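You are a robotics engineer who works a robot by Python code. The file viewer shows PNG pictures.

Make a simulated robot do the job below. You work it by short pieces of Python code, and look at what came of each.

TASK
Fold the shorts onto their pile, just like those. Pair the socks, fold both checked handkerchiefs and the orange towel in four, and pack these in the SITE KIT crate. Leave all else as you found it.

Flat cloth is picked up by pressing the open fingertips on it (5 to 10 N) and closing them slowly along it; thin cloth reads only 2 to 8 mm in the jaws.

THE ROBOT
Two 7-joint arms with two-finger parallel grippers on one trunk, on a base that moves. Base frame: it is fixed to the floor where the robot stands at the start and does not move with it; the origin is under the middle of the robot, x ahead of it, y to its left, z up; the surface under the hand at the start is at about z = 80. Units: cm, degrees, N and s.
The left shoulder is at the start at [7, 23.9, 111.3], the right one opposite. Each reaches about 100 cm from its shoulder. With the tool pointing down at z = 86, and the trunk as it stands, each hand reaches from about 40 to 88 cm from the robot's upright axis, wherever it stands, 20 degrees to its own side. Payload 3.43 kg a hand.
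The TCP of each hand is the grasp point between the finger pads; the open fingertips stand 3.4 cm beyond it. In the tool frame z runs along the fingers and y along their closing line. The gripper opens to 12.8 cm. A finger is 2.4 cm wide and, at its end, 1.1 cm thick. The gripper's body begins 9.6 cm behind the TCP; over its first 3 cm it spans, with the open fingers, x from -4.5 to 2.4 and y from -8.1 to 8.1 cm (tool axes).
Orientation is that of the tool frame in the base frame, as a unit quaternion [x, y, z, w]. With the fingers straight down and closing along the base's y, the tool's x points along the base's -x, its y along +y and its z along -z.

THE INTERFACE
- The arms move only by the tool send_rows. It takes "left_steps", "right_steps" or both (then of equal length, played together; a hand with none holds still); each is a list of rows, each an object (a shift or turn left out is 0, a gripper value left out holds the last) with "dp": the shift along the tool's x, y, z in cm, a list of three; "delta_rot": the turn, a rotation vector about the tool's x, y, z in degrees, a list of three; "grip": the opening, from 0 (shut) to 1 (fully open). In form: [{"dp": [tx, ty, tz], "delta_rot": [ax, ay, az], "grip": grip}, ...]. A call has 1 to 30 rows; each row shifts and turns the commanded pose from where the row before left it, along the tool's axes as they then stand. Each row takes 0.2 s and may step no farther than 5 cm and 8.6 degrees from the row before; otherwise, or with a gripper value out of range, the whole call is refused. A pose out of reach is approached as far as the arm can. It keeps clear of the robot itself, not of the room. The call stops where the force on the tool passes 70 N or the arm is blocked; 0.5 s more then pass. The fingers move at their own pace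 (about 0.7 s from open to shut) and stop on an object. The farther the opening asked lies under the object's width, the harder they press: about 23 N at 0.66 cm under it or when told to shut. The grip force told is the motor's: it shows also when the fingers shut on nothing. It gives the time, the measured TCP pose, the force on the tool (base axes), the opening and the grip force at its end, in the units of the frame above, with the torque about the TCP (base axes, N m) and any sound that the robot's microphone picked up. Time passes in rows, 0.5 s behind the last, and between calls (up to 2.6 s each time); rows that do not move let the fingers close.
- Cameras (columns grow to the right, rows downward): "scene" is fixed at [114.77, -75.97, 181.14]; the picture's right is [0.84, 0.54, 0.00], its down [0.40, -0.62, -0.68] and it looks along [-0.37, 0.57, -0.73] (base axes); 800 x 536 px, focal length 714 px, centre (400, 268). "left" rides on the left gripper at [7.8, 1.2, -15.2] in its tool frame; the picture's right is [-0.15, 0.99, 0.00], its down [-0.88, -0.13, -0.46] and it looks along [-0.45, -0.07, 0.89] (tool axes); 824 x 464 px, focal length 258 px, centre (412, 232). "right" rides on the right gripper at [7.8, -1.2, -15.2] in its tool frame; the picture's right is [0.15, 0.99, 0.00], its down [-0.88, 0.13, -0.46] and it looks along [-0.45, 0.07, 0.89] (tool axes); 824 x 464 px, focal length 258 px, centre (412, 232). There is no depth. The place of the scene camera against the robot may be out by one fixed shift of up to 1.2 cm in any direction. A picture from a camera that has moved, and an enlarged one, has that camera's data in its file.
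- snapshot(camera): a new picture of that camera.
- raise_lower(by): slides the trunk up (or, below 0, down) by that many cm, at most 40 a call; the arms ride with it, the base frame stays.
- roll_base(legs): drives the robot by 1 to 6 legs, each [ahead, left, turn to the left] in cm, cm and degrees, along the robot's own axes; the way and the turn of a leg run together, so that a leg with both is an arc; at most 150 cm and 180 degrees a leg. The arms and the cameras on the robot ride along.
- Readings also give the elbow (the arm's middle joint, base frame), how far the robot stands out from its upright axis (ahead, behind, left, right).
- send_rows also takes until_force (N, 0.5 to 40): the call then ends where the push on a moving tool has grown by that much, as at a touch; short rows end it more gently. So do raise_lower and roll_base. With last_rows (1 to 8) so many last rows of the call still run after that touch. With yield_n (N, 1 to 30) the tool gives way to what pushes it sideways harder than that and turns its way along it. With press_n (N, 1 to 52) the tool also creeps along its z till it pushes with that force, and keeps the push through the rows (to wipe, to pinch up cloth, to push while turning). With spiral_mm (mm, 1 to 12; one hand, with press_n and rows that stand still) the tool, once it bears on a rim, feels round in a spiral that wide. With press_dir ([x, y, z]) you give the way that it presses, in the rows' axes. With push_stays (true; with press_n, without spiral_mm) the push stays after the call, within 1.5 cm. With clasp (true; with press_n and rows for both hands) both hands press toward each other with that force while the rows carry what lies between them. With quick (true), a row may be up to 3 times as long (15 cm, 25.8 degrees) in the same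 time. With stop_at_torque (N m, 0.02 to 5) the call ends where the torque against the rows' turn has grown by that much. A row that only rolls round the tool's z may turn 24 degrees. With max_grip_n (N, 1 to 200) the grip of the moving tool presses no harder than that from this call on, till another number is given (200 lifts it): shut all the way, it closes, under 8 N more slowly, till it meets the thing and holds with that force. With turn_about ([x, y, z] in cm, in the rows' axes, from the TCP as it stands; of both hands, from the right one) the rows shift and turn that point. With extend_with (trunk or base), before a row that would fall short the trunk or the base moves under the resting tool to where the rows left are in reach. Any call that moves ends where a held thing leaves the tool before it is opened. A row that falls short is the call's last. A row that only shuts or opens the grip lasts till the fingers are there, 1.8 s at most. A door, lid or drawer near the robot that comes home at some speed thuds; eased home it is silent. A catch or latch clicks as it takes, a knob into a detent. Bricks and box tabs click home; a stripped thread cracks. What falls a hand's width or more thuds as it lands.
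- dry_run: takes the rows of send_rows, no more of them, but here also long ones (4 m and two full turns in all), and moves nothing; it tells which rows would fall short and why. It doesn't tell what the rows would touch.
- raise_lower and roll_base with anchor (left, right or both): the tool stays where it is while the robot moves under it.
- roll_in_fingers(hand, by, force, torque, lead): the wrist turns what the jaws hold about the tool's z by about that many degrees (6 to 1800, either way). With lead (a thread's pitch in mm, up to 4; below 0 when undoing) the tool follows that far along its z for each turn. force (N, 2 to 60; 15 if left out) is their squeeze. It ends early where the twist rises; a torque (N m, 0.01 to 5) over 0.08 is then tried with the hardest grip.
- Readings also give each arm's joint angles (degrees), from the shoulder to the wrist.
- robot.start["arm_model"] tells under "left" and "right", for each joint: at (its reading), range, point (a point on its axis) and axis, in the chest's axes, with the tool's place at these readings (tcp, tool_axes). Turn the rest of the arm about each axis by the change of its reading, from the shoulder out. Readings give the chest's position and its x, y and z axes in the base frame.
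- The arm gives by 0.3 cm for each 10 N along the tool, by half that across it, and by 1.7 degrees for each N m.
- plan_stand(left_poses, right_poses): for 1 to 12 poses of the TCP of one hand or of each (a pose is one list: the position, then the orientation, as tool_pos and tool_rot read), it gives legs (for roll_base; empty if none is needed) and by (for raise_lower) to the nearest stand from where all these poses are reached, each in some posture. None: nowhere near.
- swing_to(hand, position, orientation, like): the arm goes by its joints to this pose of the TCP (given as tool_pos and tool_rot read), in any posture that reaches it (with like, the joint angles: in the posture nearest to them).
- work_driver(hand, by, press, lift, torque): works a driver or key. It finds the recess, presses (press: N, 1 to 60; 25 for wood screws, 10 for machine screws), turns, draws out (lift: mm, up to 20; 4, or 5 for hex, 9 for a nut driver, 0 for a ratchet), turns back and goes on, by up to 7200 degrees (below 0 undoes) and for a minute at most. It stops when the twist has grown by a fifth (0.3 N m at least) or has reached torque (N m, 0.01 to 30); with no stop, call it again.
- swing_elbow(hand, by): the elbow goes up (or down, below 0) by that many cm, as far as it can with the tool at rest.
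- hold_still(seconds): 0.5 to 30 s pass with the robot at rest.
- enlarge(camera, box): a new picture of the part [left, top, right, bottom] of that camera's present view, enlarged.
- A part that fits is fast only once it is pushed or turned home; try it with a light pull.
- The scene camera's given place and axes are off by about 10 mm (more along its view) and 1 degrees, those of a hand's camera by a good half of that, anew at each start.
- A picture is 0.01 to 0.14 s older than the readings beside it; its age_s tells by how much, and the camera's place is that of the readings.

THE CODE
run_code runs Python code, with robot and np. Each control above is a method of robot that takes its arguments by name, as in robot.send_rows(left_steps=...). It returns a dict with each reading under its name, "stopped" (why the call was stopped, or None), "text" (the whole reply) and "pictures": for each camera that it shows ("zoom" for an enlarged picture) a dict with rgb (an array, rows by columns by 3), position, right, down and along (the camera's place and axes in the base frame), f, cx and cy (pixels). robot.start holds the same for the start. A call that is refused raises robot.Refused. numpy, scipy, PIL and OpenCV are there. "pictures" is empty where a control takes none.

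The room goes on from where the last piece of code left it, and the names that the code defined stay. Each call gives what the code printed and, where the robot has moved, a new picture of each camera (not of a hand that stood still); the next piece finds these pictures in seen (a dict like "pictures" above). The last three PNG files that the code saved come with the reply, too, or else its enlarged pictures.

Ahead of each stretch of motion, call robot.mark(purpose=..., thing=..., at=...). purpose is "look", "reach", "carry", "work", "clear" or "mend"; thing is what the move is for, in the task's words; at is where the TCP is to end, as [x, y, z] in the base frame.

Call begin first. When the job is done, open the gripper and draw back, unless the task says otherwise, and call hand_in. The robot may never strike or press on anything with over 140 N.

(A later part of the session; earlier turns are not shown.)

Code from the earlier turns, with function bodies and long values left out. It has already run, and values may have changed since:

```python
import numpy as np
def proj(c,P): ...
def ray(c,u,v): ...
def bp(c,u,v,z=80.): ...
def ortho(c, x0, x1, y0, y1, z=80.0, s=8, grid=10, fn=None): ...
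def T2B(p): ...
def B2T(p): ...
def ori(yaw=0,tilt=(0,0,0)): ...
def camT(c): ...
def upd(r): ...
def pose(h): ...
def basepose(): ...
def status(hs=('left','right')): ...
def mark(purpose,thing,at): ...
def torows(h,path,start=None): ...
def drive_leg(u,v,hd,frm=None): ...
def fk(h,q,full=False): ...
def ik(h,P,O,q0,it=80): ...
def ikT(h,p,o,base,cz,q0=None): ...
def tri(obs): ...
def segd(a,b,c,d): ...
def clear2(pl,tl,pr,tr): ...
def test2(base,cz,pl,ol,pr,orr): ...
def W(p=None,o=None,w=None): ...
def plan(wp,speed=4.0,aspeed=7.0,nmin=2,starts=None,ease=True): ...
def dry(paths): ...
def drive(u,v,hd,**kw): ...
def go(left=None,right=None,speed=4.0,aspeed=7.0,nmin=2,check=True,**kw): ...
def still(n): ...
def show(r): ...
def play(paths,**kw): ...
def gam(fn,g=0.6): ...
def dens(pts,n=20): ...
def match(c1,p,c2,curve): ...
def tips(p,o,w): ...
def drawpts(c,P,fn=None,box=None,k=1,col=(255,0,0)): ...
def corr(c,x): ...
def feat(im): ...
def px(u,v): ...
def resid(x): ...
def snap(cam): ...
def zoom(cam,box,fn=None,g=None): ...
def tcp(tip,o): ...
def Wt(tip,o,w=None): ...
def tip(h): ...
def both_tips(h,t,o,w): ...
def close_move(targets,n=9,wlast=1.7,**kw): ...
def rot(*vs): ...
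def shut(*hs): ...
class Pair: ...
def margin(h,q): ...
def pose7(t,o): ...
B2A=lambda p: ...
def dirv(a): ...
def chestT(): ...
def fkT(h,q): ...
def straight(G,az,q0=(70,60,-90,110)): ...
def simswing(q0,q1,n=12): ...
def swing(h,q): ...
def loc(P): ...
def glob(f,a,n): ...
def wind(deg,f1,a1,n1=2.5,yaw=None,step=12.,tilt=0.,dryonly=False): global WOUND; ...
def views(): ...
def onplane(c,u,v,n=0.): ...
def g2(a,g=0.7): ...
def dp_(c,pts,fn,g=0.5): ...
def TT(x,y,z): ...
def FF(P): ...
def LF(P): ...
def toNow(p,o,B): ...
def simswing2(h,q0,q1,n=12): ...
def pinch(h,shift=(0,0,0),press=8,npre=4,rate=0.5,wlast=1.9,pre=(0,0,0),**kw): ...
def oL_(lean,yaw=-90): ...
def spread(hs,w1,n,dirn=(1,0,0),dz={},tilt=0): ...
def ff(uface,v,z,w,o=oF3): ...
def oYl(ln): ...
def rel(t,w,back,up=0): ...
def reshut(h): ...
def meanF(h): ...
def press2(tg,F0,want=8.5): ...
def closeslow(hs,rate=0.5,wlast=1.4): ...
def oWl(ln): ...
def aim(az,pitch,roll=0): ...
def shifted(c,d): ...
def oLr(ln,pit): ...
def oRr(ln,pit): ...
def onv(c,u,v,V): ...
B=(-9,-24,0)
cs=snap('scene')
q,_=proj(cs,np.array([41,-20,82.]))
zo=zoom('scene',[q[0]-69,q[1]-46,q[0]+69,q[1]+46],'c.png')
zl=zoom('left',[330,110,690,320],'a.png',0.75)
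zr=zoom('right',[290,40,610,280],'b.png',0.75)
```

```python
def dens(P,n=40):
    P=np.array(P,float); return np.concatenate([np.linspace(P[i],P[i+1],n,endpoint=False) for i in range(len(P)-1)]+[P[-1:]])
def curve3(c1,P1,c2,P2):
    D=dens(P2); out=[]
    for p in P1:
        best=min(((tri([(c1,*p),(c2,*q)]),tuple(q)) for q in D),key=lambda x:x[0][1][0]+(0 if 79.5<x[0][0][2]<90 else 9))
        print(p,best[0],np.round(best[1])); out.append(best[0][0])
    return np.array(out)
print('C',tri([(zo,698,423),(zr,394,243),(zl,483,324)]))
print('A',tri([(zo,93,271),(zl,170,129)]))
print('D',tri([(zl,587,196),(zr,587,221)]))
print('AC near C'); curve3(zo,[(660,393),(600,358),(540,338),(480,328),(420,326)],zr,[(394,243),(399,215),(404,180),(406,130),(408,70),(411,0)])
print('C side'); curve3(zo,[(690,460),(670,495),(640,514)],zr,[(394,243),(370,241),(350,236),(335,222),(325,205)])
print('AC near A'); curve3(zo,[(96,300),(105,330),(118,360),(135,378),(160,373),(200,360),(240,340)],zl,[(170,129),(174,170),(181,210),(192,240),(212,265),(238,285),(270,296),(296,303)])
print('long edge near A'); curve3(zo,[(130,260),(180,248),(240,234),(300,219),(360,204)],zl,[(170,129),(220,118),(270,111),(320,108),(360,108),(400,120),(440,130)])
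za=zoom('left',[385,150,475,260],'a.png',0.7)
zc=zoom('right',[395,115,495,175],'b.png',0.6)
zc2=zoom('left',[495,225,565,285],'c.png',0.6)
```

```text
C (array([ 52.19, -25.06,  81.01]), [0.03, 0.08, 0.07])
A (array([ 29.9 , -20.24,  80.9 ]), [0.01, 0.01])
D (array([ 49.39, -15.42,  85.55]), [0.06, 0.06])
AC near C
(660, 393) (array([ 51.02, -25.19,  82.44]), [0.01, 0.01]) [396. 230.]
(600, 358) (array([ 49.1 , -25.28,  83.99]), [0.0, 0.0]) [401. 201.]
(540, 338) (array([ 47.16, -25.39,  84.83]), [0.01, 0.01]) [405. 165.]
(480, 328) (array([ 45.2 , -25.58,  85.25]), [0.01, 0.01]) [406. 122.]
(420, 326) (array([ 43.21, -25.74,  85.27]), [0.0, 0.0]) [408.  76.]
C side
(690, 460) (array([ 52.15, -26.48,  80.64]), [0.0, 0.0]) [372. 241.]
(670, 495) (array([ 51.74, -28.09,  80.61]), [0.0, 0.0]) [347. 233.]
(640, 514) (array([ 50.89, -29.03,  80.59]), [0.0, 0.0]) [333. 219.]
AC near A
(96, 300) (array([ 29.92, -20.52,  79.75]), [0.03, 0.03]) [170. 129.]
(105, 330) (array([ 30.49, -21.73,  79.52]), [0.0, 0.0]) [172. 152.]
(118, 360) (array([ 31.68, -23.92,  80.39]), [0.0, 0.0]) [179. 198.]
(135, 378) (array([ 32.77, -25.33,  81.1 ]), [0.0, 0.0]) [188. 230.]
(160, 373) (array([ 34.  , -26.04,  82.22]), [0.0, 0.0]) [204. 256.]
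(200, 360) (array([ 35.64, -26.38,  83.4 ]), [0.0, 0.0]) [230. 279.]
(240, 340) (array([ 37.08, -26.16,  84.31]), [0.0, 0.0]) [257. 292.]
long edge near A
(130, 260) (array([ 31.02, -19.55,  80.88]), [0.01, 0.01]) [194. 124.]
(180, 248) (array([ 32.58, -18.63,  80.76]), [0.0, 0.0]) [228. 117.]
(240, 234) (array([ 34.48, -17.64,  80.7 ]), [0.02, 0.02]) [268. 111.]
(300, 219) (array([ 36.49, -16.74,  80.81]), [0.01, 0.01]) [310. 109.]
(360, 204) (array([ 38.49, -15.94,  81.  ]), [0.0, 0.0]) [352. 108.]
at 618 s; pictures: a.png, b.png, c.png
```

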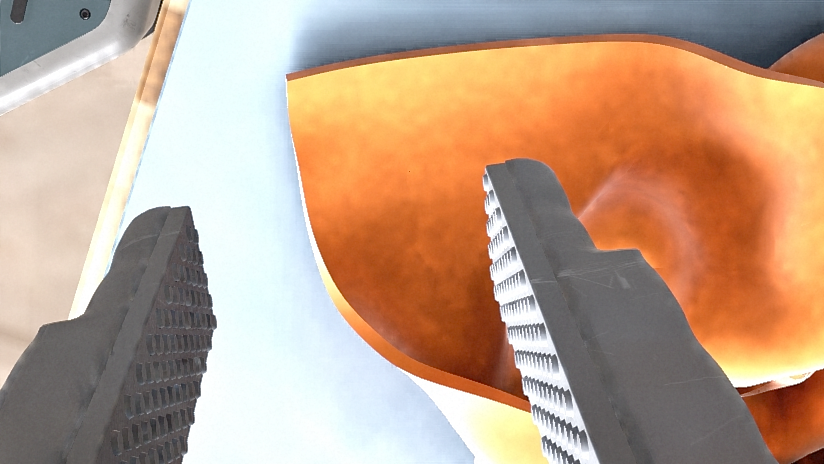

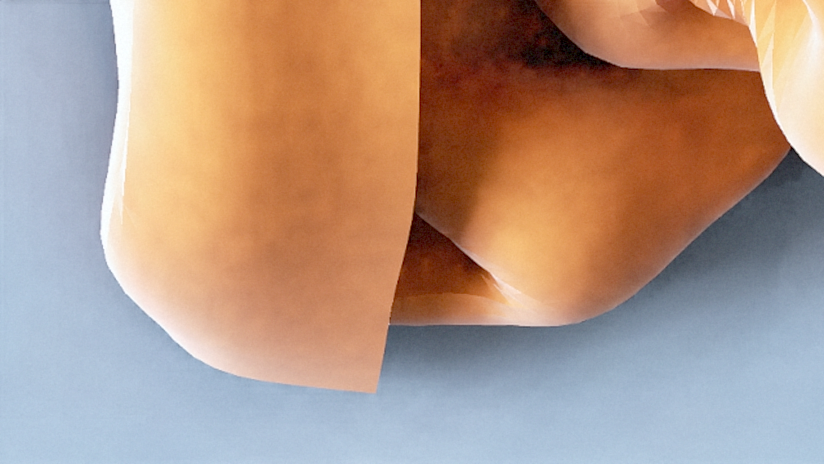

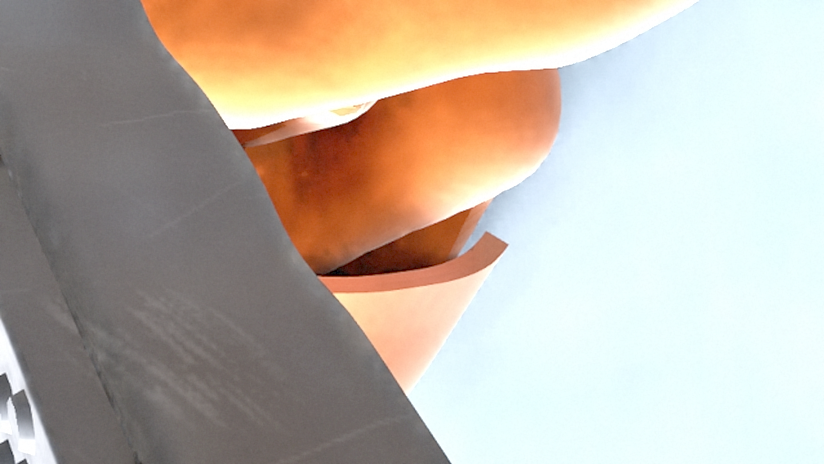

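```python
E=np.array([32.35,-24.8,0]); nE=np.array([0.80,0.60,0]); oA=ori(np.degrees(np.arctan2(nE[1],nE[0]))-90)
cA=E+1.15*nE
mark('reach','orange towel',cA+[0,0,84])
go(left=[Wt(cA+[-0.2,0.3,87],oA,4.3),Wt(cA+[0,0,83.2],oA,4.3)],speed=2.5)
status(['left'])
cl=snap('left'); t=np.cross([0,0,1],nE)
pts=[('',cA+s*2.15*nE+k*1.2*t+[0,0,80.6]) for s in(-1,1) for k in(-1,1)]+[('',cA+s*3.25*nE+k*1.2*t+[0,0,80.6]) for s in(-1,1) for k in(-1,1)]
zl=zoom('left',[310,100,550,280]); dp_(zl,pts,'a.png',0.7)
cs=snap('scene'); q,_=proj(cs,np.array([35,-23,82.]))
zs=zoom('scene',[q[0]-42,q[1]-28,q[0]+42,q[1]+28]); dp_(zs,pts,'b.png',0.9)
```

```text
left p [ 33.26 -24.14  86.68] z [ 0.   -0.01 -1.  ] y [ 0.8  0.6 -0. ] open 4.32 gf 0.1 F [-0.4 -5.  -2.2] q [90.5, 9.4, -120.3, 120.2, 73.7, -63.8, 61.4] elb [ 42.   5. 126.]
base [ -7.3 -24.    0. ] chest z 127.31 t 619.4 stopped None
at 619 s; pictures: scene, left, a.png, b.png
```

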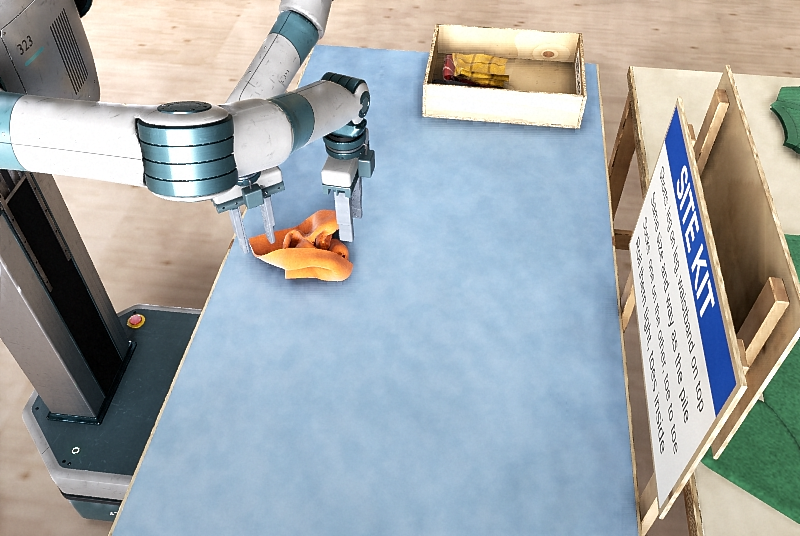

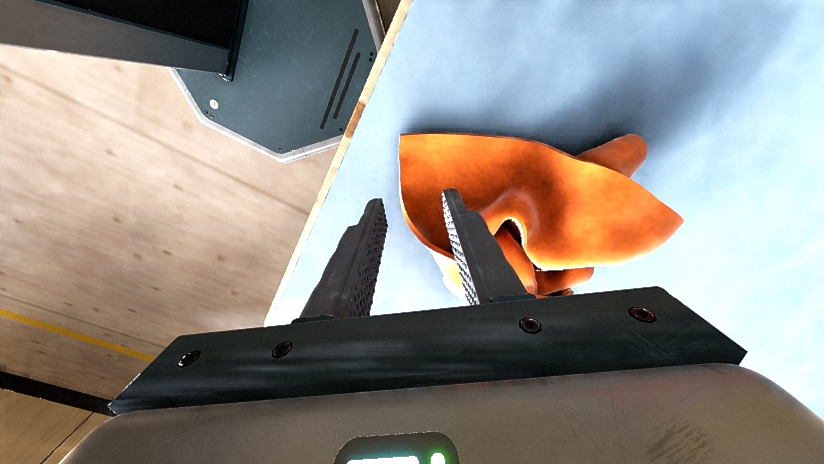

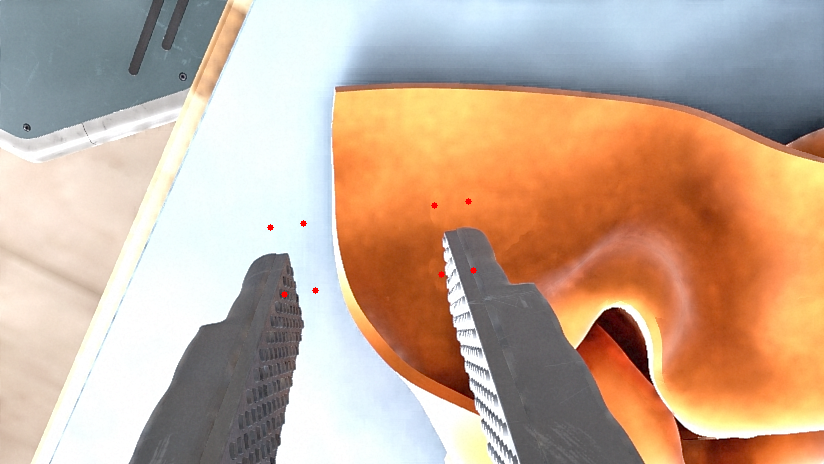

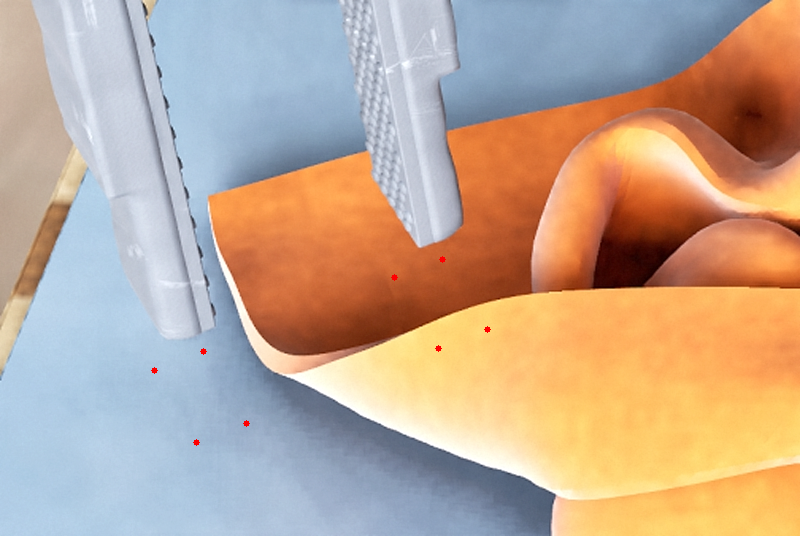

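```python
tE=np.cross([0,0,1],nE); oA2=rot(-5*tE)*oA
cA2=cA-0.4*tE
F0=meanF('left')
go(left=[Wt(cA2+[0,0,80.45],oA2)],speed=0.9)
print('push',(meanF('left')-F0).round(1),tip('left').round(2))
close_move({'left':(tcp(cA2+1.35*nE+[0,0,80.65],oA2),oA2)},n=7,wlast=1.5)
status(['left'])
cl=snap('left'); zl=zoom('left',[310,100,550,280],'a.png',0.7)
cs=snap('scene'); q,_=proj(cs,np.array([35,-23,82.]))
zs=zoom('scene',[q[0]-42,q[1]-28,q[0]+42,q[1]+28],'b.png')
```

```text
push [-1.2  0.4  0.2] [ 33.55 -24.42  80.4 ]
left p [ 34.34 -23.82  84.05] z [ 0.07  0.05 -1.  ] y [0.8  0.6  0.08] open 0.29 gf 23.7 F [-1.3 -4.8 -1.6] q [89.0, 6.7, -123.3, 117.9, 69.2, -65.6, 63.9] elb [ 42.   3. 125.]
base [ -7.3 -24.    0. ] chest z 127.27 t 623.5 stopped None
at 624 s; pictures: scene, left, a.png, b.png
```

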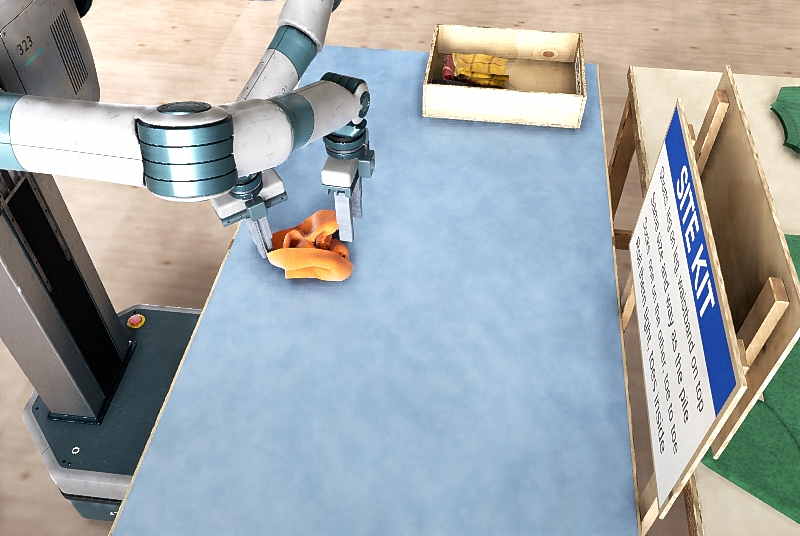

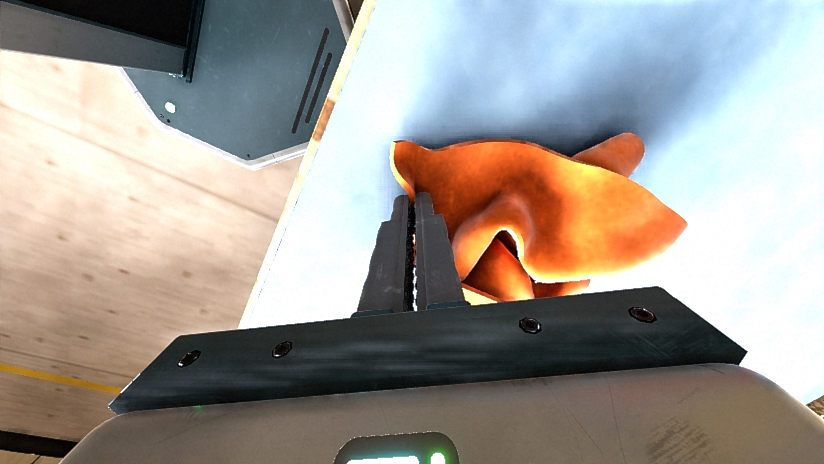

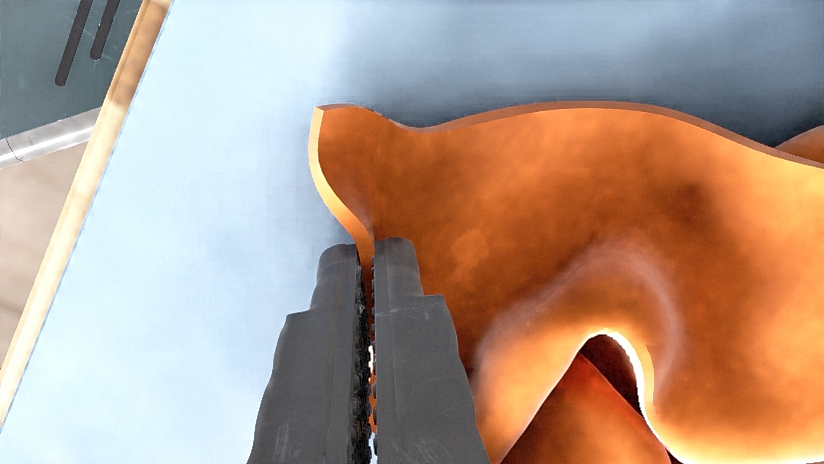

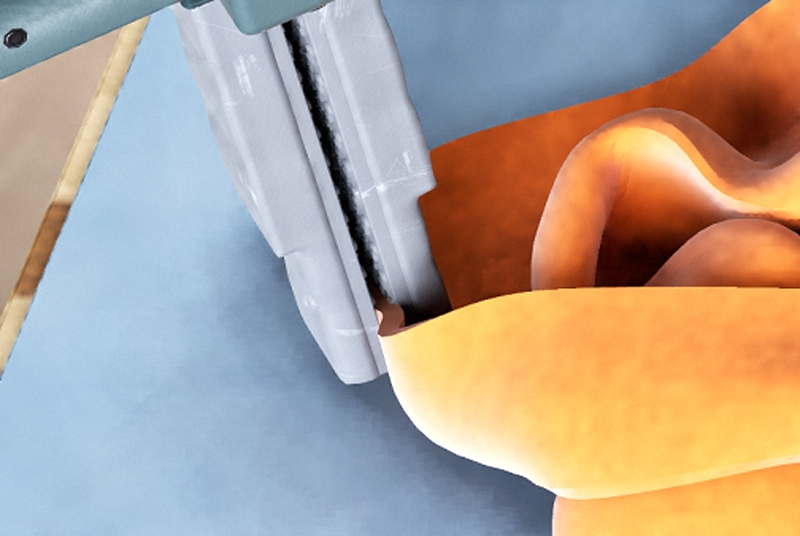

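```python
mark('work','orange towel',(44,-17,127))
go(left=[Wt((35.5,-23,88),oA),Wt((40,-20,104),ori(-70)),Wt((44,-17,124),oL_(-10))],
   right=[Wt((53,-35,95),ori(-25),5),Wt((50,-43,98),rot((20,0,0))*ori(-60),4.5),Wt((45,-42,102),aim(90,35),4)],speed=3.0)
status()
cs=snap('scene'); cr=snap('right'); cl=snap('left')
q,_=proj(cs,np.array([44,-20,103.]))
zs=zoom('scene',[q[0]-180,q[1]-130,q[0]+180,q[1]+110],'b.png')
```

```text
left p [ 43.27 -17.12 127.41] z [ 0.18  0.   -0.98] y [0.98 0.   0.18] open 0.29 gf 23.0 F [-0.4 -2.2 -1.6] q [125.9, 26.0, -96.2, 111.9, 113.2, -86.5, -6.3] elb [ 32.  16. 150.]
right p [ 45.01 -44.68 103.94] z [ 0.    0.82 -0.57] y [1. 0. 0.] open 4.07 gf 0.1 F [-2.1 -1.4 -1.8] q [88.2, 66.1, -103.3, 111.9, -43.1, 44.2, -72.3] elb [ 20. -86. 126.]
base [ -7.3 -24.    0. ] chest z 127.29 t 628.3 stopped None
at 629 s; pictures: scene, right, left, b.png
```

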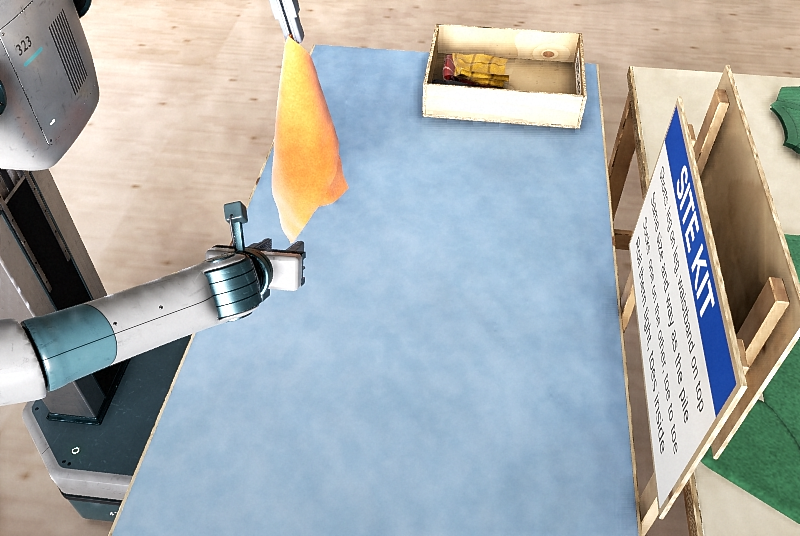

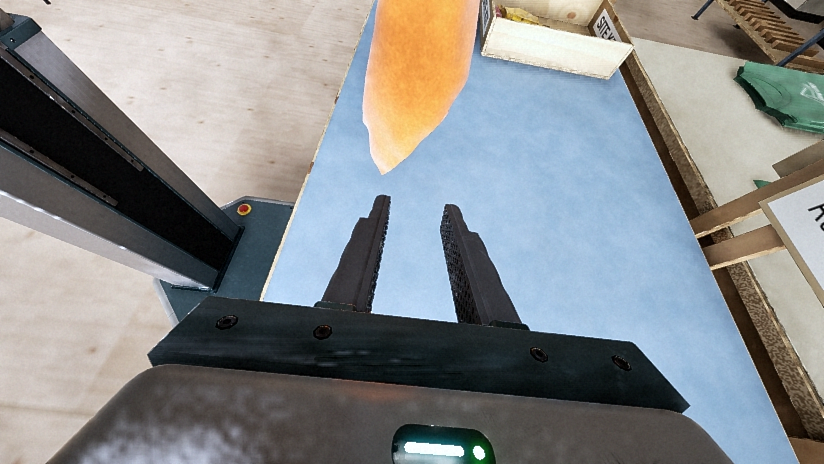

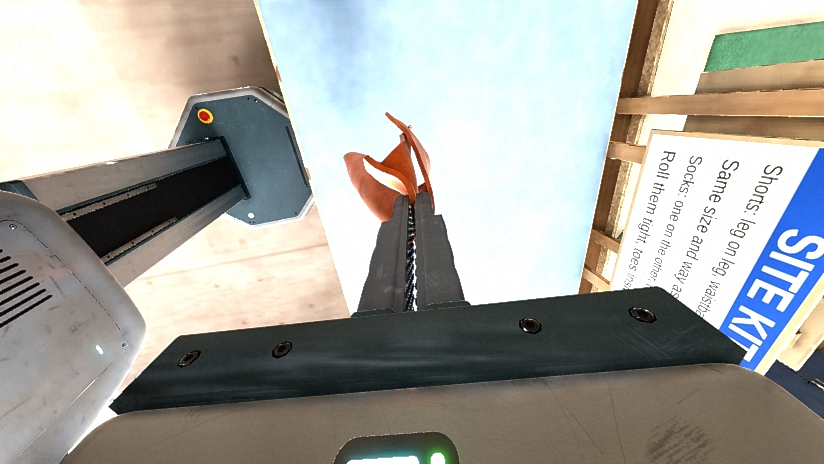

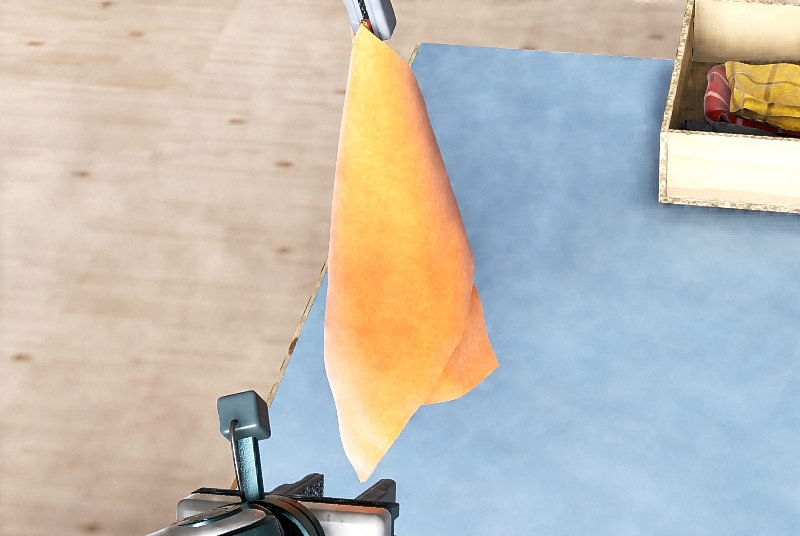

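```python
zl=zoom('left',[310,95,480,235],'a.png',0.6)
zr=zoom('right',[290,0,570,190],'c.png',1.3)
print('low',tri([(zs,362,482),(cr,384,175)]))
for V in (-22,-17,-12,-8): print(V,onv(zs,499,365,V).round(1))
```

```text
low (array([ 40.79, -27.62,  88.44]), [0.02, 0.02])
-22 [ 52.1 -22.   97.7]
-17 [ 51.  -17.   93.3]
-12 [ 49.9 -12.   88.9]
-8 [49.  -8.  85.4]
at 632 s; pictures: a.png, c.png
```

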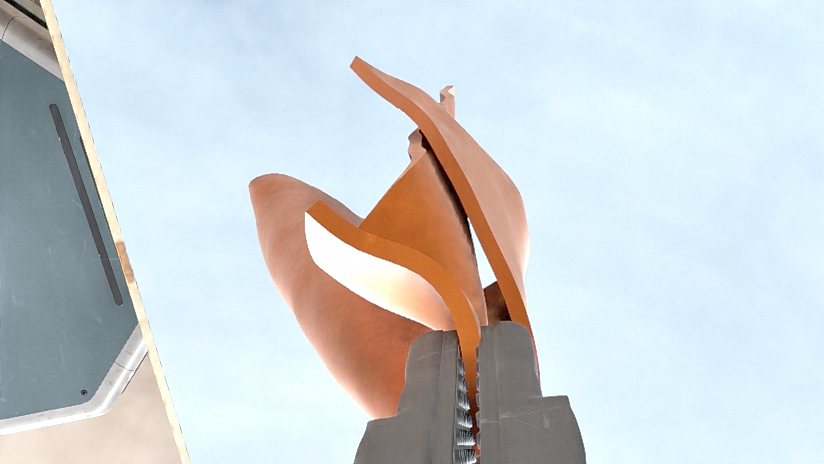

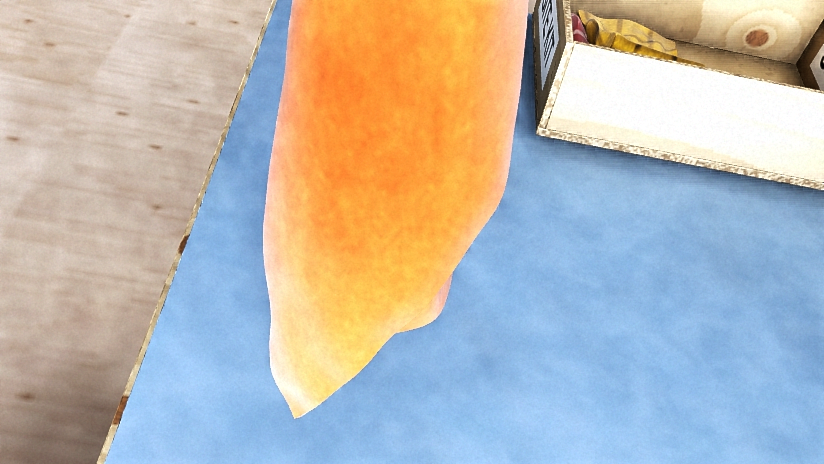

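```python
cs=snap('scene'); cr=snap('right'); cl=snap('left')
q,_=proj(cs,np.array([44,-20,103.]))
zs=zoom('scene',[q[0]-180,q[1]-130,q[0]+180,q[1]+110],'b.png')
zl=zoom('left',[310,95,480,235],'a.png',0.6)
zr=zoom('right',[290,0,570,190],'c.png',1.3)
```

```text
at 636 s; pictures: b.png, a.png, c.png
```

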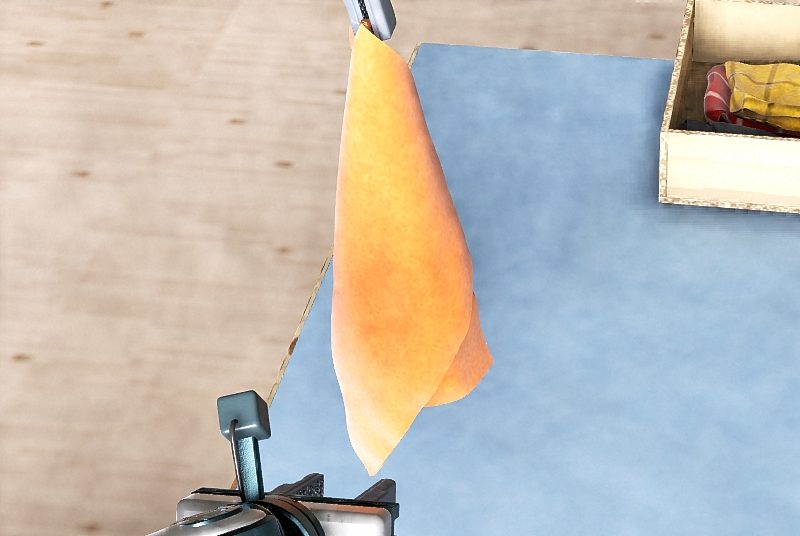

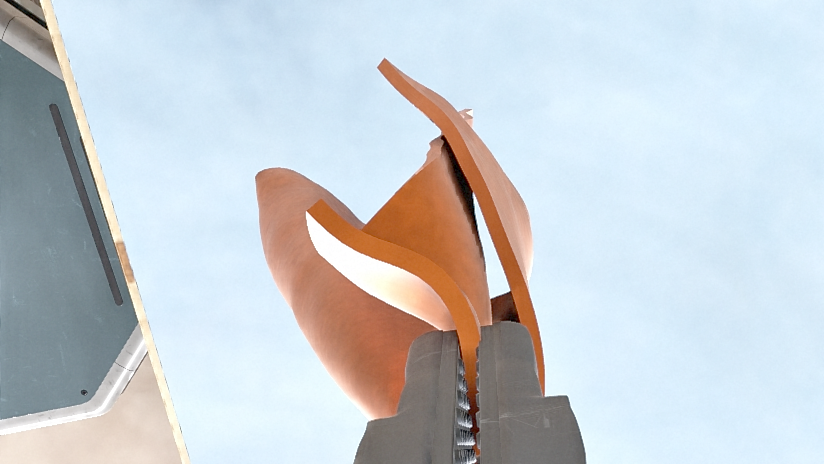

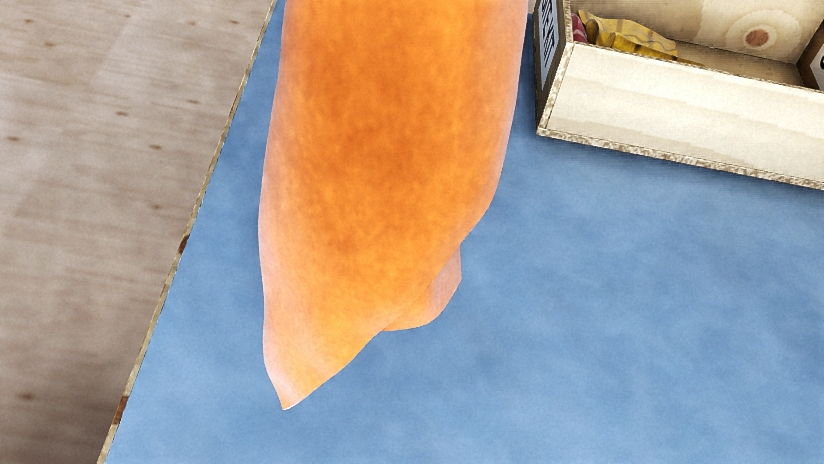

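```python
G=tip('left')+np.array([0,0,2.])
def onray(c,u,v,G,L):
    d=ray(c,u,v); s=np.linspace(15,70,1101); P=c['position']+s[:,None]*d; i=np.argmin(abs(np.linalg.norm(P-G,axis=1)-L)+100*(P[:,2]>G[2]-3)); return P[i]
for L in (20,22,24): print(L,onray(zl,384,62,G,L).round(1),onray(zl,355,58,G,L).round(1))
Bp=basepose()
for yaw in (-220,-240,-255,-270):
    for ln in (0,-10,-25):
        o=oL_(ln,yaw); q,e,pts=ikT('left',tcp((42,-8,117),o),o,Bp,127.3,[126,26,-96,112,113,-86,-150]); print('L',yaw,ln,np.round(q),round(float(e),2))
for az in (100,115,130,145):
    o=aim(az,15); q,e,pts=ikT('right',tcp((45,-14,96),o),o,Bp,127.3); print('R',az,np.round(q),round(float(e),2),pts[3].round(0))
print([(j['range']) for j in robot.start['arm_model']['left']['joints']] if 'joints' in robot.start['arm_model']['left'] else robot.start['arm_model']['left'].keys())
```

```text
20 [ 44.3 -10.7 107.1] [ 43.3 -10.4 107.2]
22 [ 44.5 -10.8 105. ] [ 43.4 -10.5 105.1]
24 [ 44.7 -10.8 102.9] [ 43.5 -10.5 103. ]
L -220 0 [ 120.   38. -102.  116.  115.  -86. -145.] 0.0
L -220 -10 [ 123.   40. -103.  125.  106.  -82. -138.] 0.0
L -220 -25 [ 126.   40. -105.  137.   91.  -79. -125.] 0.01
L -240 0 [ 118.   38.  -99.  116.  114.  -88. -164.] 0.0
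L -240 -10 [ 121.   40. -100.  125.  105.  -84. -157.] 0.0
L -240 -25 [ 125.   41. -103.  137.   91.  -80. -145.] 0.01
L -255 0 [  93.   35.  -65.  117.  105. -112. -169.] 0.65
L -255 -10 [ 105.   40.  -80.  125.  101.  -98. -169.] 0.02
L -255 -25 [ 123.   41. -101.  137.   90.  -82. -160.] 0.01
L -270 0 [  93.   33.  -64.  124.  105. -112. -169.] 5.9
L -270 -10 [  94.   34.  -64.  130.   99. -112. -169.] 4.34
L -270 -25 [ 146.   31. -129.  139.   90.  -57. -169.] 1.53
R 100 [ 65.  33. -92.  96. -31.  33. -90.] 0.0 [ 34. -68. 111.]
R 115 [ 68.  26. -92.  81. -27.  55. -97.] 0.02 [ 36. -64. 112.]
R 130 [  70.   16.  -94.   64.  -25.   76. -103.] 0.02 [ 39. -57. 113.]
R 145 [  72.    3.  -96.   42.  -26.   99. -111.] 0.0 [ 40. -47. 114.]
dict_keys(['at', 'range', 'point', 'axis', 'slides', 'tcp', 'tool_axes'])
at 636 s; pictures: none, as the robot has not moved
```

```python
mark('reach','orange towel',(47,-17,97))
go(left=[Wt((43,-12,122.5),oL_(-10,-170)),Wt((42,-8.5,120),oL_(-12,-242)),Wt((42,-8,115.2),oL_(-13,-250))],
   right=[Wt((50,-35,101.5),aim(108,28),4),Wt((53,-25,100),aim(127,20),4),Wt((53,-23.5,99),aim(130,18),4)],speed=2.5,aspeed=6.5)
status()
```

```text
left p [ 41.22  -7.8  118.48] z [ 0.22  0.   -0.97] y [-0.92 -0.34 -0.21] open 0.29 gf 23.4 F [-1.1 -0.3 -1.4] q [106.2, 40.4, -83.1, 129.3, 97.4, -95.4, -160.7] elb [ 33.  26. 137.]
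right p [ 55.   -26.04 100.08] z [-0.61  0.73 -0.31] y [0.77 0.64 0.  ] open 4.07 gf 0.1 F [-2.6  0.1 -1.5] q [75.8, 18.5, -93.9, 49.9, -24.7, 91.9, -106.9] elb [ 40. -58. 117.]
base [ -7.3 -24.    0. ] chest z 127.3 t 642.7 stopped None
at 643 s; pictures: scene, right, left
```

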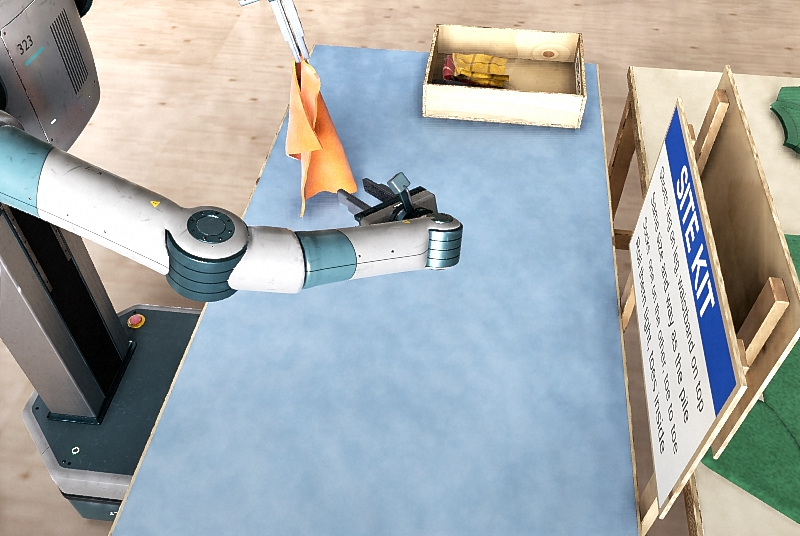

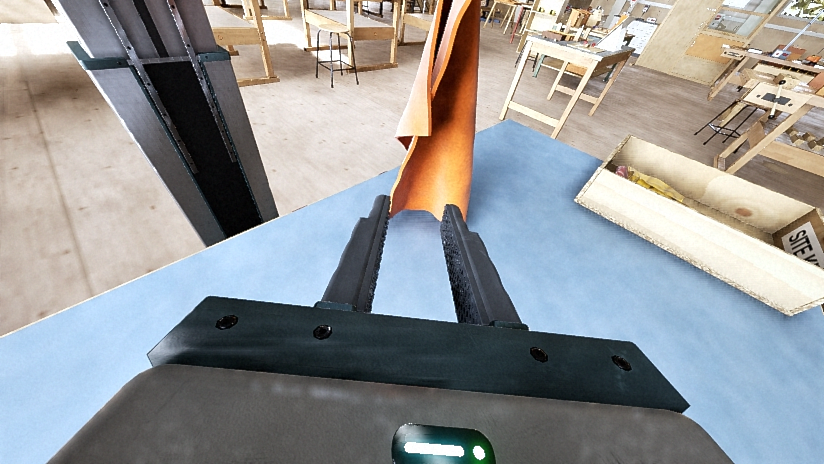

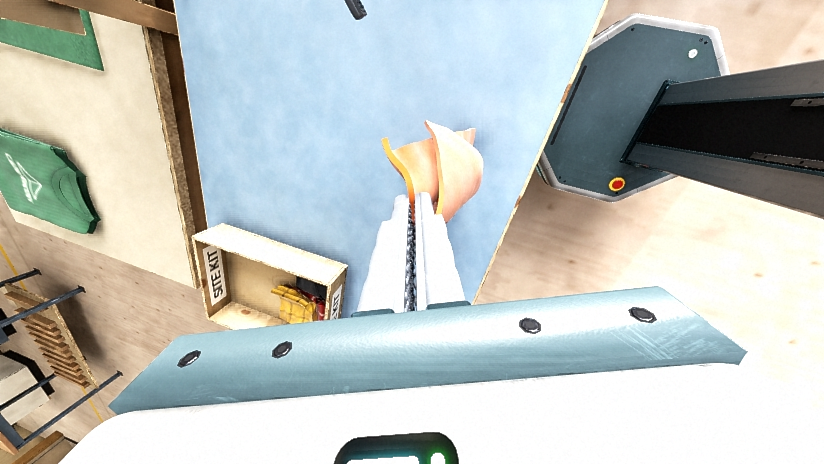

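```python
cs=snap('scene'); cr=snap('right'); cl=snap('left')
q,_=proj(cs,np.array([44,-12,98.]))
zs=zoom('scene',[q[0]-150,q[1]-100,q[0]+150,q[1]+100],'b.png')
zl=zoom('left',[310,85,510,255],'a.png',0.6)
zr=zoom('right',[260,0,580,260],'c.png',1.0)
```

```text
at 644 s; pictures: b.png, a.png, c.png
```

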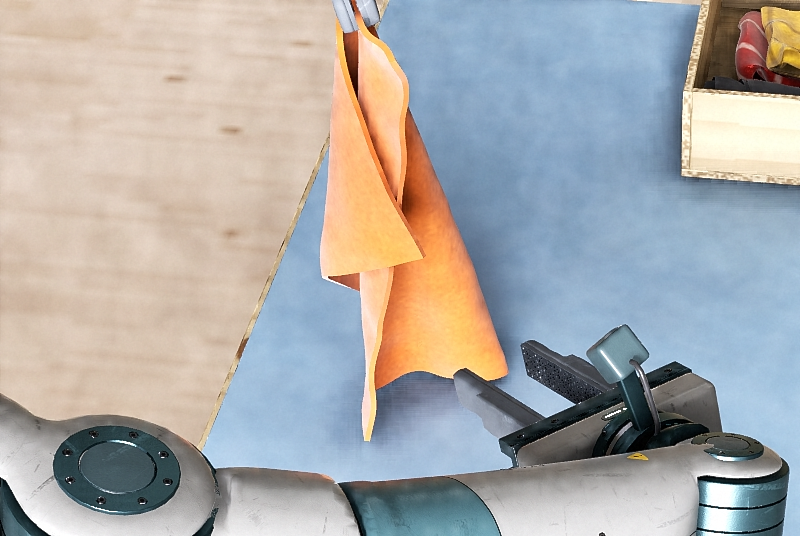

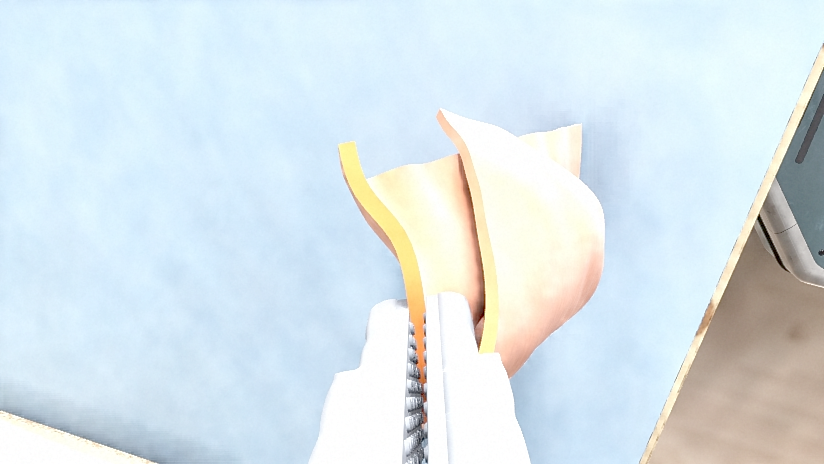

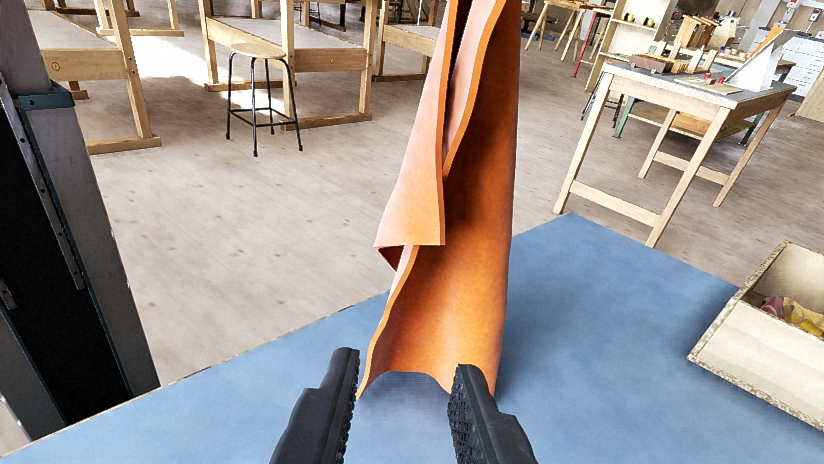

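```python
print('C',tri([(zs,422,258),(zl,440,113),(zr,443,244)]))
print('B',tri([(zs,367,441),(zl,581,125),(zr,358,399)]))
print('A',tri([(zs,405,88),(zl,347,143)]))
def curve3(c1,P1,c2,P2,zr_=(79.5,130)):
    D=dens(P2); out=[]
    for p in P1:
        best=min(((tri([(c1,*p),(c2,*q)]),tuple(q)) for q in D),key=lambda x:x[0][1][0]+(0 if zr_[0]<x[0][0][2]<zr_[1] else 9))
        print(p,best[0],np.round(best[1])); out.append(best[0][0])
    return np.array(out)
print('AC'); e1=curve3(zs,[(412,236),(398,210),(382,178),(365,135),(352,95)],zr,[(443,244),(442,215),(440,180),(440,140),(443,100),(448,50),(454,0)])
print('CD'); e2=curve3(zs,[(400,263),(375,269),(350,274),(325,278)],zr,[(443,244),(420,244),(395,245),(374,247)])
```

```text
C (array([ 45.81, -12.4 ,  99.37]), [0.16, 0.1, 0.22])
B (array([ 39.72, -12.3 ,  80.71]), [0.14, 0.28, 0.29])
A (array([ 45.64, -12.2 , 113.18]), [0.02, 0.02])
AC
(412, 236) (array([ 44.77, -11.18, 100.32]), [0.0, 0.0]) [442. 218.]
(398, 210) (array([ 43.9 , -10.98, 102.36]), [0.0, 0.0]) [440. 180.]
(382, 178) (array([ 42.83, -10.33, 104.53]), [0.0, 0.0]) [440. 135.]
(365, 135) (array([ 41.68,  -9.31, 107.29]), [0.0, 0.0]) [446.  75.]
(352, 95) (array([ 40.9 ,  -8.6 , 109.98]), [0.0, 0.0]) [452.  14.]
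CD
(400, 263) (array([ 43.82, -11.72,  98.26]), [0.01, 0.01]) [421. 244.]
(375, 269) (array([ 41.8 , -11.34,  97.24]), [0.0, 0.0]) [401. 245.]
(350, 274) (array([ 39.63, -10.53,  95.97]), [0.01, 0.01]) [385. 246.]
(325, 278) (array([37.29, -9.24, 94.46]), [0.07, 0.07]) [374. 247.]
at 644 s; pictures: none, as the robot has not moved
```

```python
print('AB upper (right vs left)'); e3=curve3(zr,[(497,10),(478,60),(470,105),(458,145),(448,172)],zl,[(347,143),(355,175),(368,180),(400,167),(430,162),(460,155),(520,135),(581,125)])
print('AB upper (scene vs right)'); e3=curve3(zs,[(403,120),(404,150),(403,180),(400,200)],zr,[(503,0),(485,40),(476,70),(470,105),(458,145),(446,178)])
print('AB lower'); e4=curve3(zs,[(390,275),(386,310),(377,350),(373,390),(372,420)],zr,[(417,247),(405,280),(392,300),(385,325),(372,345),(366,380),(358,399)])
Bp=basepose()
for az,pit in ((135,28),(145,28),(155,28),(150,40),(165,30)):
    o=aim(az,pit)
    for back in (0,5):
        t=np.array([42.5,-11,99.9])-back*o.apply([0,0,1]); q,e,pts=ikT('right',tcp(t,o),o,Bp,127.3); print('R',az,pit,back,np.round(q),round(float(e),2))
print(robot.start['arm_model']['right']['range'])
```

```text
AB upper (right vs left)
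(497, 10) (array([ 45.36, -11.  , 110.77]), [0.0, 0.0]) [373. 178.]
(478, 60) (array([ 45.02, -11.22, 108.73]), [0.0, 0.0]) [400. 167.]
(470, 105) (array([ 45.02, -11.09, 106.71]), [0.0, 0.0]) [413. 165.]
(458, 145) (array([ 44.76, -11.06, 104.63]), [0.0, 0.0]) [431. 162.]
(448, 172) (array([ 44.48, -11.12, 103.05]), [0.01, 0.01]) [445. 158.]
AB upper (scene vs right)
(403, 120) (array([ 44.86, -10.67, 109.64]), [0.0, 0.0]) [486.  37.]
(404, 150) (array([ 44.71, -10.67, 107.23]), [0.0, 0.0]) [472.  92.]
(403, 180) (array([ 44.34, -10.42, 104.54]), [0.0, 0.0]) [459. 143.]
(400, 200) (array([ 43.94, -10.31, 102.74]), [0.0, 0.0]) [448. 172.]
AB lower
(390, 275) (array([ 42.74, -10.89,  96.44]), [0.01, 0.01]) [413. 259.]
(386, 310) (array([ 42.31, -11.56,  93.66]), [0.0, 0.0]) [397. 292.]
(377, 350) (array([ 41.15, -11.25,  89.45]), [0.01, 0.01]) [383. 328.]
(373, 390) (array([ 40.63, -11.93,  86.  ]), [0.02, 0.02]) [370. 359.]
(372, 420) (array([ 40.14, -11.65,  82.58]), [0.0, 0.0]) [365. 383.]
R 135 28 0 [ 81.  14. -98.  75. -31.  69. -94.] 0.0
R 135 28 5 [ 82.  15. -97.  70. -30.  76. -95.] 0.01
R 145 28 0 [  81.    8.  -98.   64.  -31.   82. -100.] 0.02
R 145 28 5 [  82.    7.  -97.   56.  -30.   89. -102.] 0.01
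R 155 28 0 [  81.    0.  -99.   52.  -32.   95. -107.] 0.01
R 155 28 5 [  82.   -3.  -98.   40.  -32.  104. -111.] 0.03
R 150 40 0 [  86.    6. -101.   67.  -38.   81.  -98.] 0.0
R 150 40 5 [  89.    5. -100.   61.  -36.   87. -100.] 0.02
R 165 30 0 [  81.   -7. -100.   41.  -35.  106. -115.] 0.0
R 165 30 5 [  90.  -16. -139.   25.    0.  112. -130.] 0.7
[[-66.0, 170.0], [-23.0, 147.0], [-147.0, 147.0], [2.0, 144.0], [-164.0, 164.0], [-115.0, 115.0], [-172.0, 172.0]]
at 644 s; pictures: none, as the robot has not moved
```

```python
oC=aim(150,17); mC=oC.as_matrix(); Cc=np.array([45.8,-12.4,99.37])
tC=Cc+3.1*mC[:,2]+0.9*mC[:,0]
print(tC.round(2),mC[:,1].round(2))
tC=tC+np.array([-0.5,-0.87,0])*0.15
go(right=[Wt(tC-8*mC[:,2]+[0,-1.5,0],aim(143,18),3.2),Wt(tC-4*mC[:,2],oC,3.0)],speed=2.0)
status(['right'])
cs=snap('scene'); cr=snap('right'); cl=snap('left')
pts=[('',tC+s*1.5*mC[:,1]+k*1.2*mC[:,0]) for s in(-1,1) for k in(-1,1)]
q,_=proj(cs,Cc)
zs=zoom('scene',[q[0]-54,q[1]-36,q[0]+54,q[1]+36]); dp_(zs,pts,'b.png',1.2)
zl=zoom('left',[350,70,490,190]); dp_(zl,pts,'a.png',1.3)
zr=zoom('right',[320,100,520,260]); dp_(zr,pts,'c.png',0.9)
```

```text
[ 43.   -10.79  99.32] [0.5  0.87 0.  ]
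right p [ 49.05 -14.47 101.49] z [-0.83  0.48 -0.29] y [0.5  0.87 0.01] open 3.1 gf 0.0 F [-2.9  0.5 -0.7] q [75.9, 0.0, -93.7, 38.6, -27.8, 104.7, -109.6] elb [ 41. -44. 117.]
base [ -7.3 -24.    0. ] chest z 127.3 t 647.3 stopped None
at 647 s; pictures: scene, right, b.png, a.png, c.png
```

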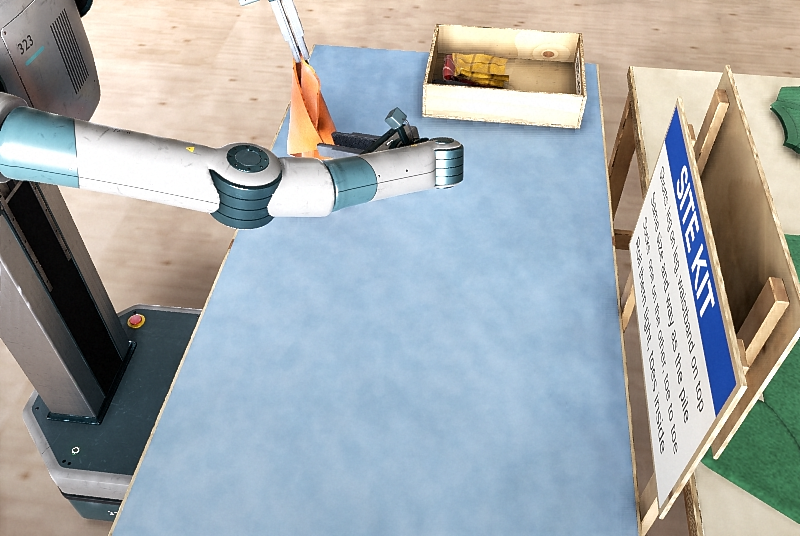

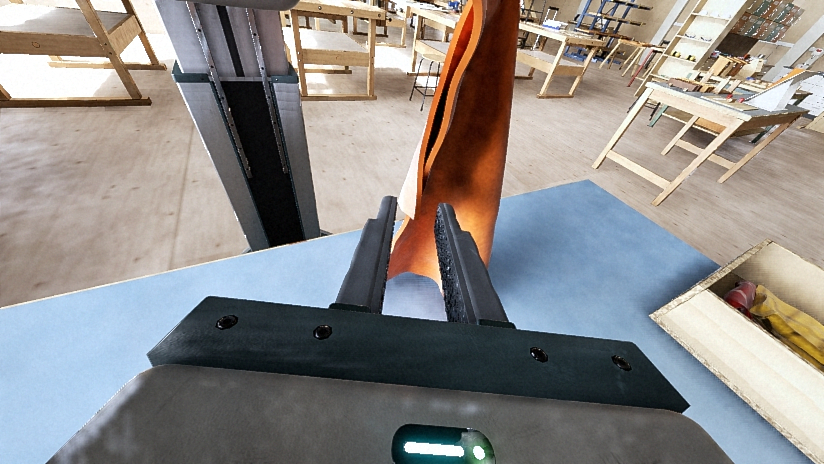

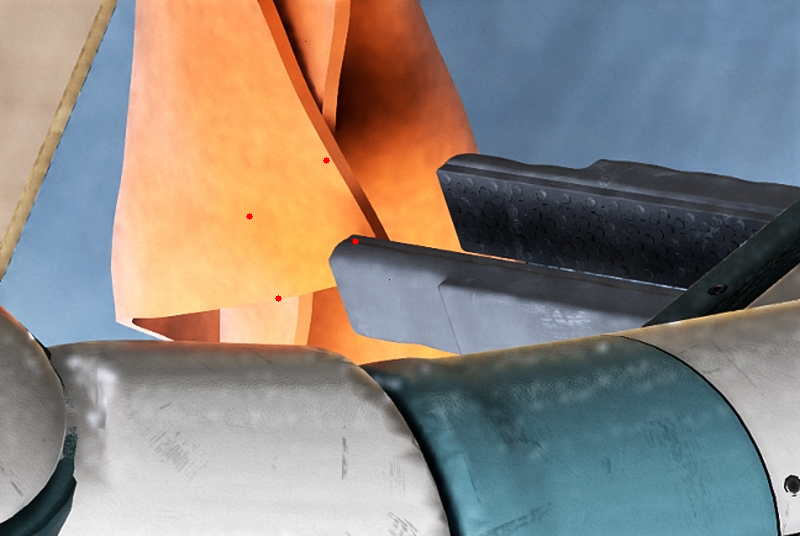

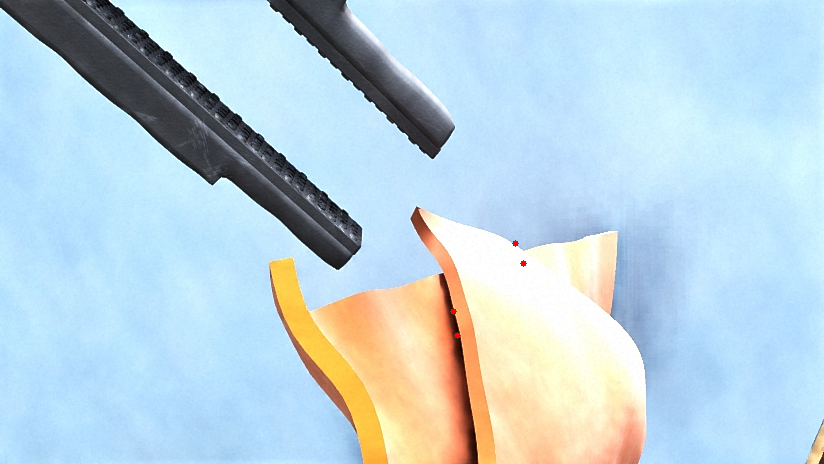

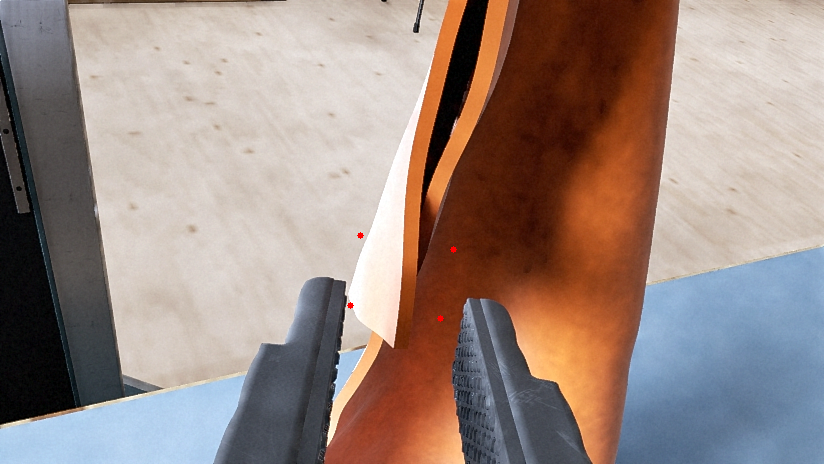

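```python
tC2=tC-0.35*mC[:,2]-0.1*mC[:,1]
go(right=[Wt(tC2,oC,2.8)],speed=1.2)
close_move({'right':(None,None)},n=3,wlast=1.3)
status(['right'])
cr=snap('right'); cl=snap('left')
zl=zoom('left',[370,70,510,190],'a.png',1.3)
zr=zoom('right',[340,100,500,240],'c.png',0.8)
```

```text
right p [ 45.9  -12.84 100.48] z [-0.83  0.48 -0.3 ] y [ 0.5   0.86 -0.  ] open 0.47 gf 22.6 F [-2.5  1.1 -0.9] q [75.8, 3.0, -95.8, 50.1, -26.6, 96.0, -106.7] elb [ 41. -47. 116.]
base [ -7.3 -24.    0. ] chest z 127.25 t 651.0 stopped None
at 651 s; pictures: scene, right, a.png, c.png
```

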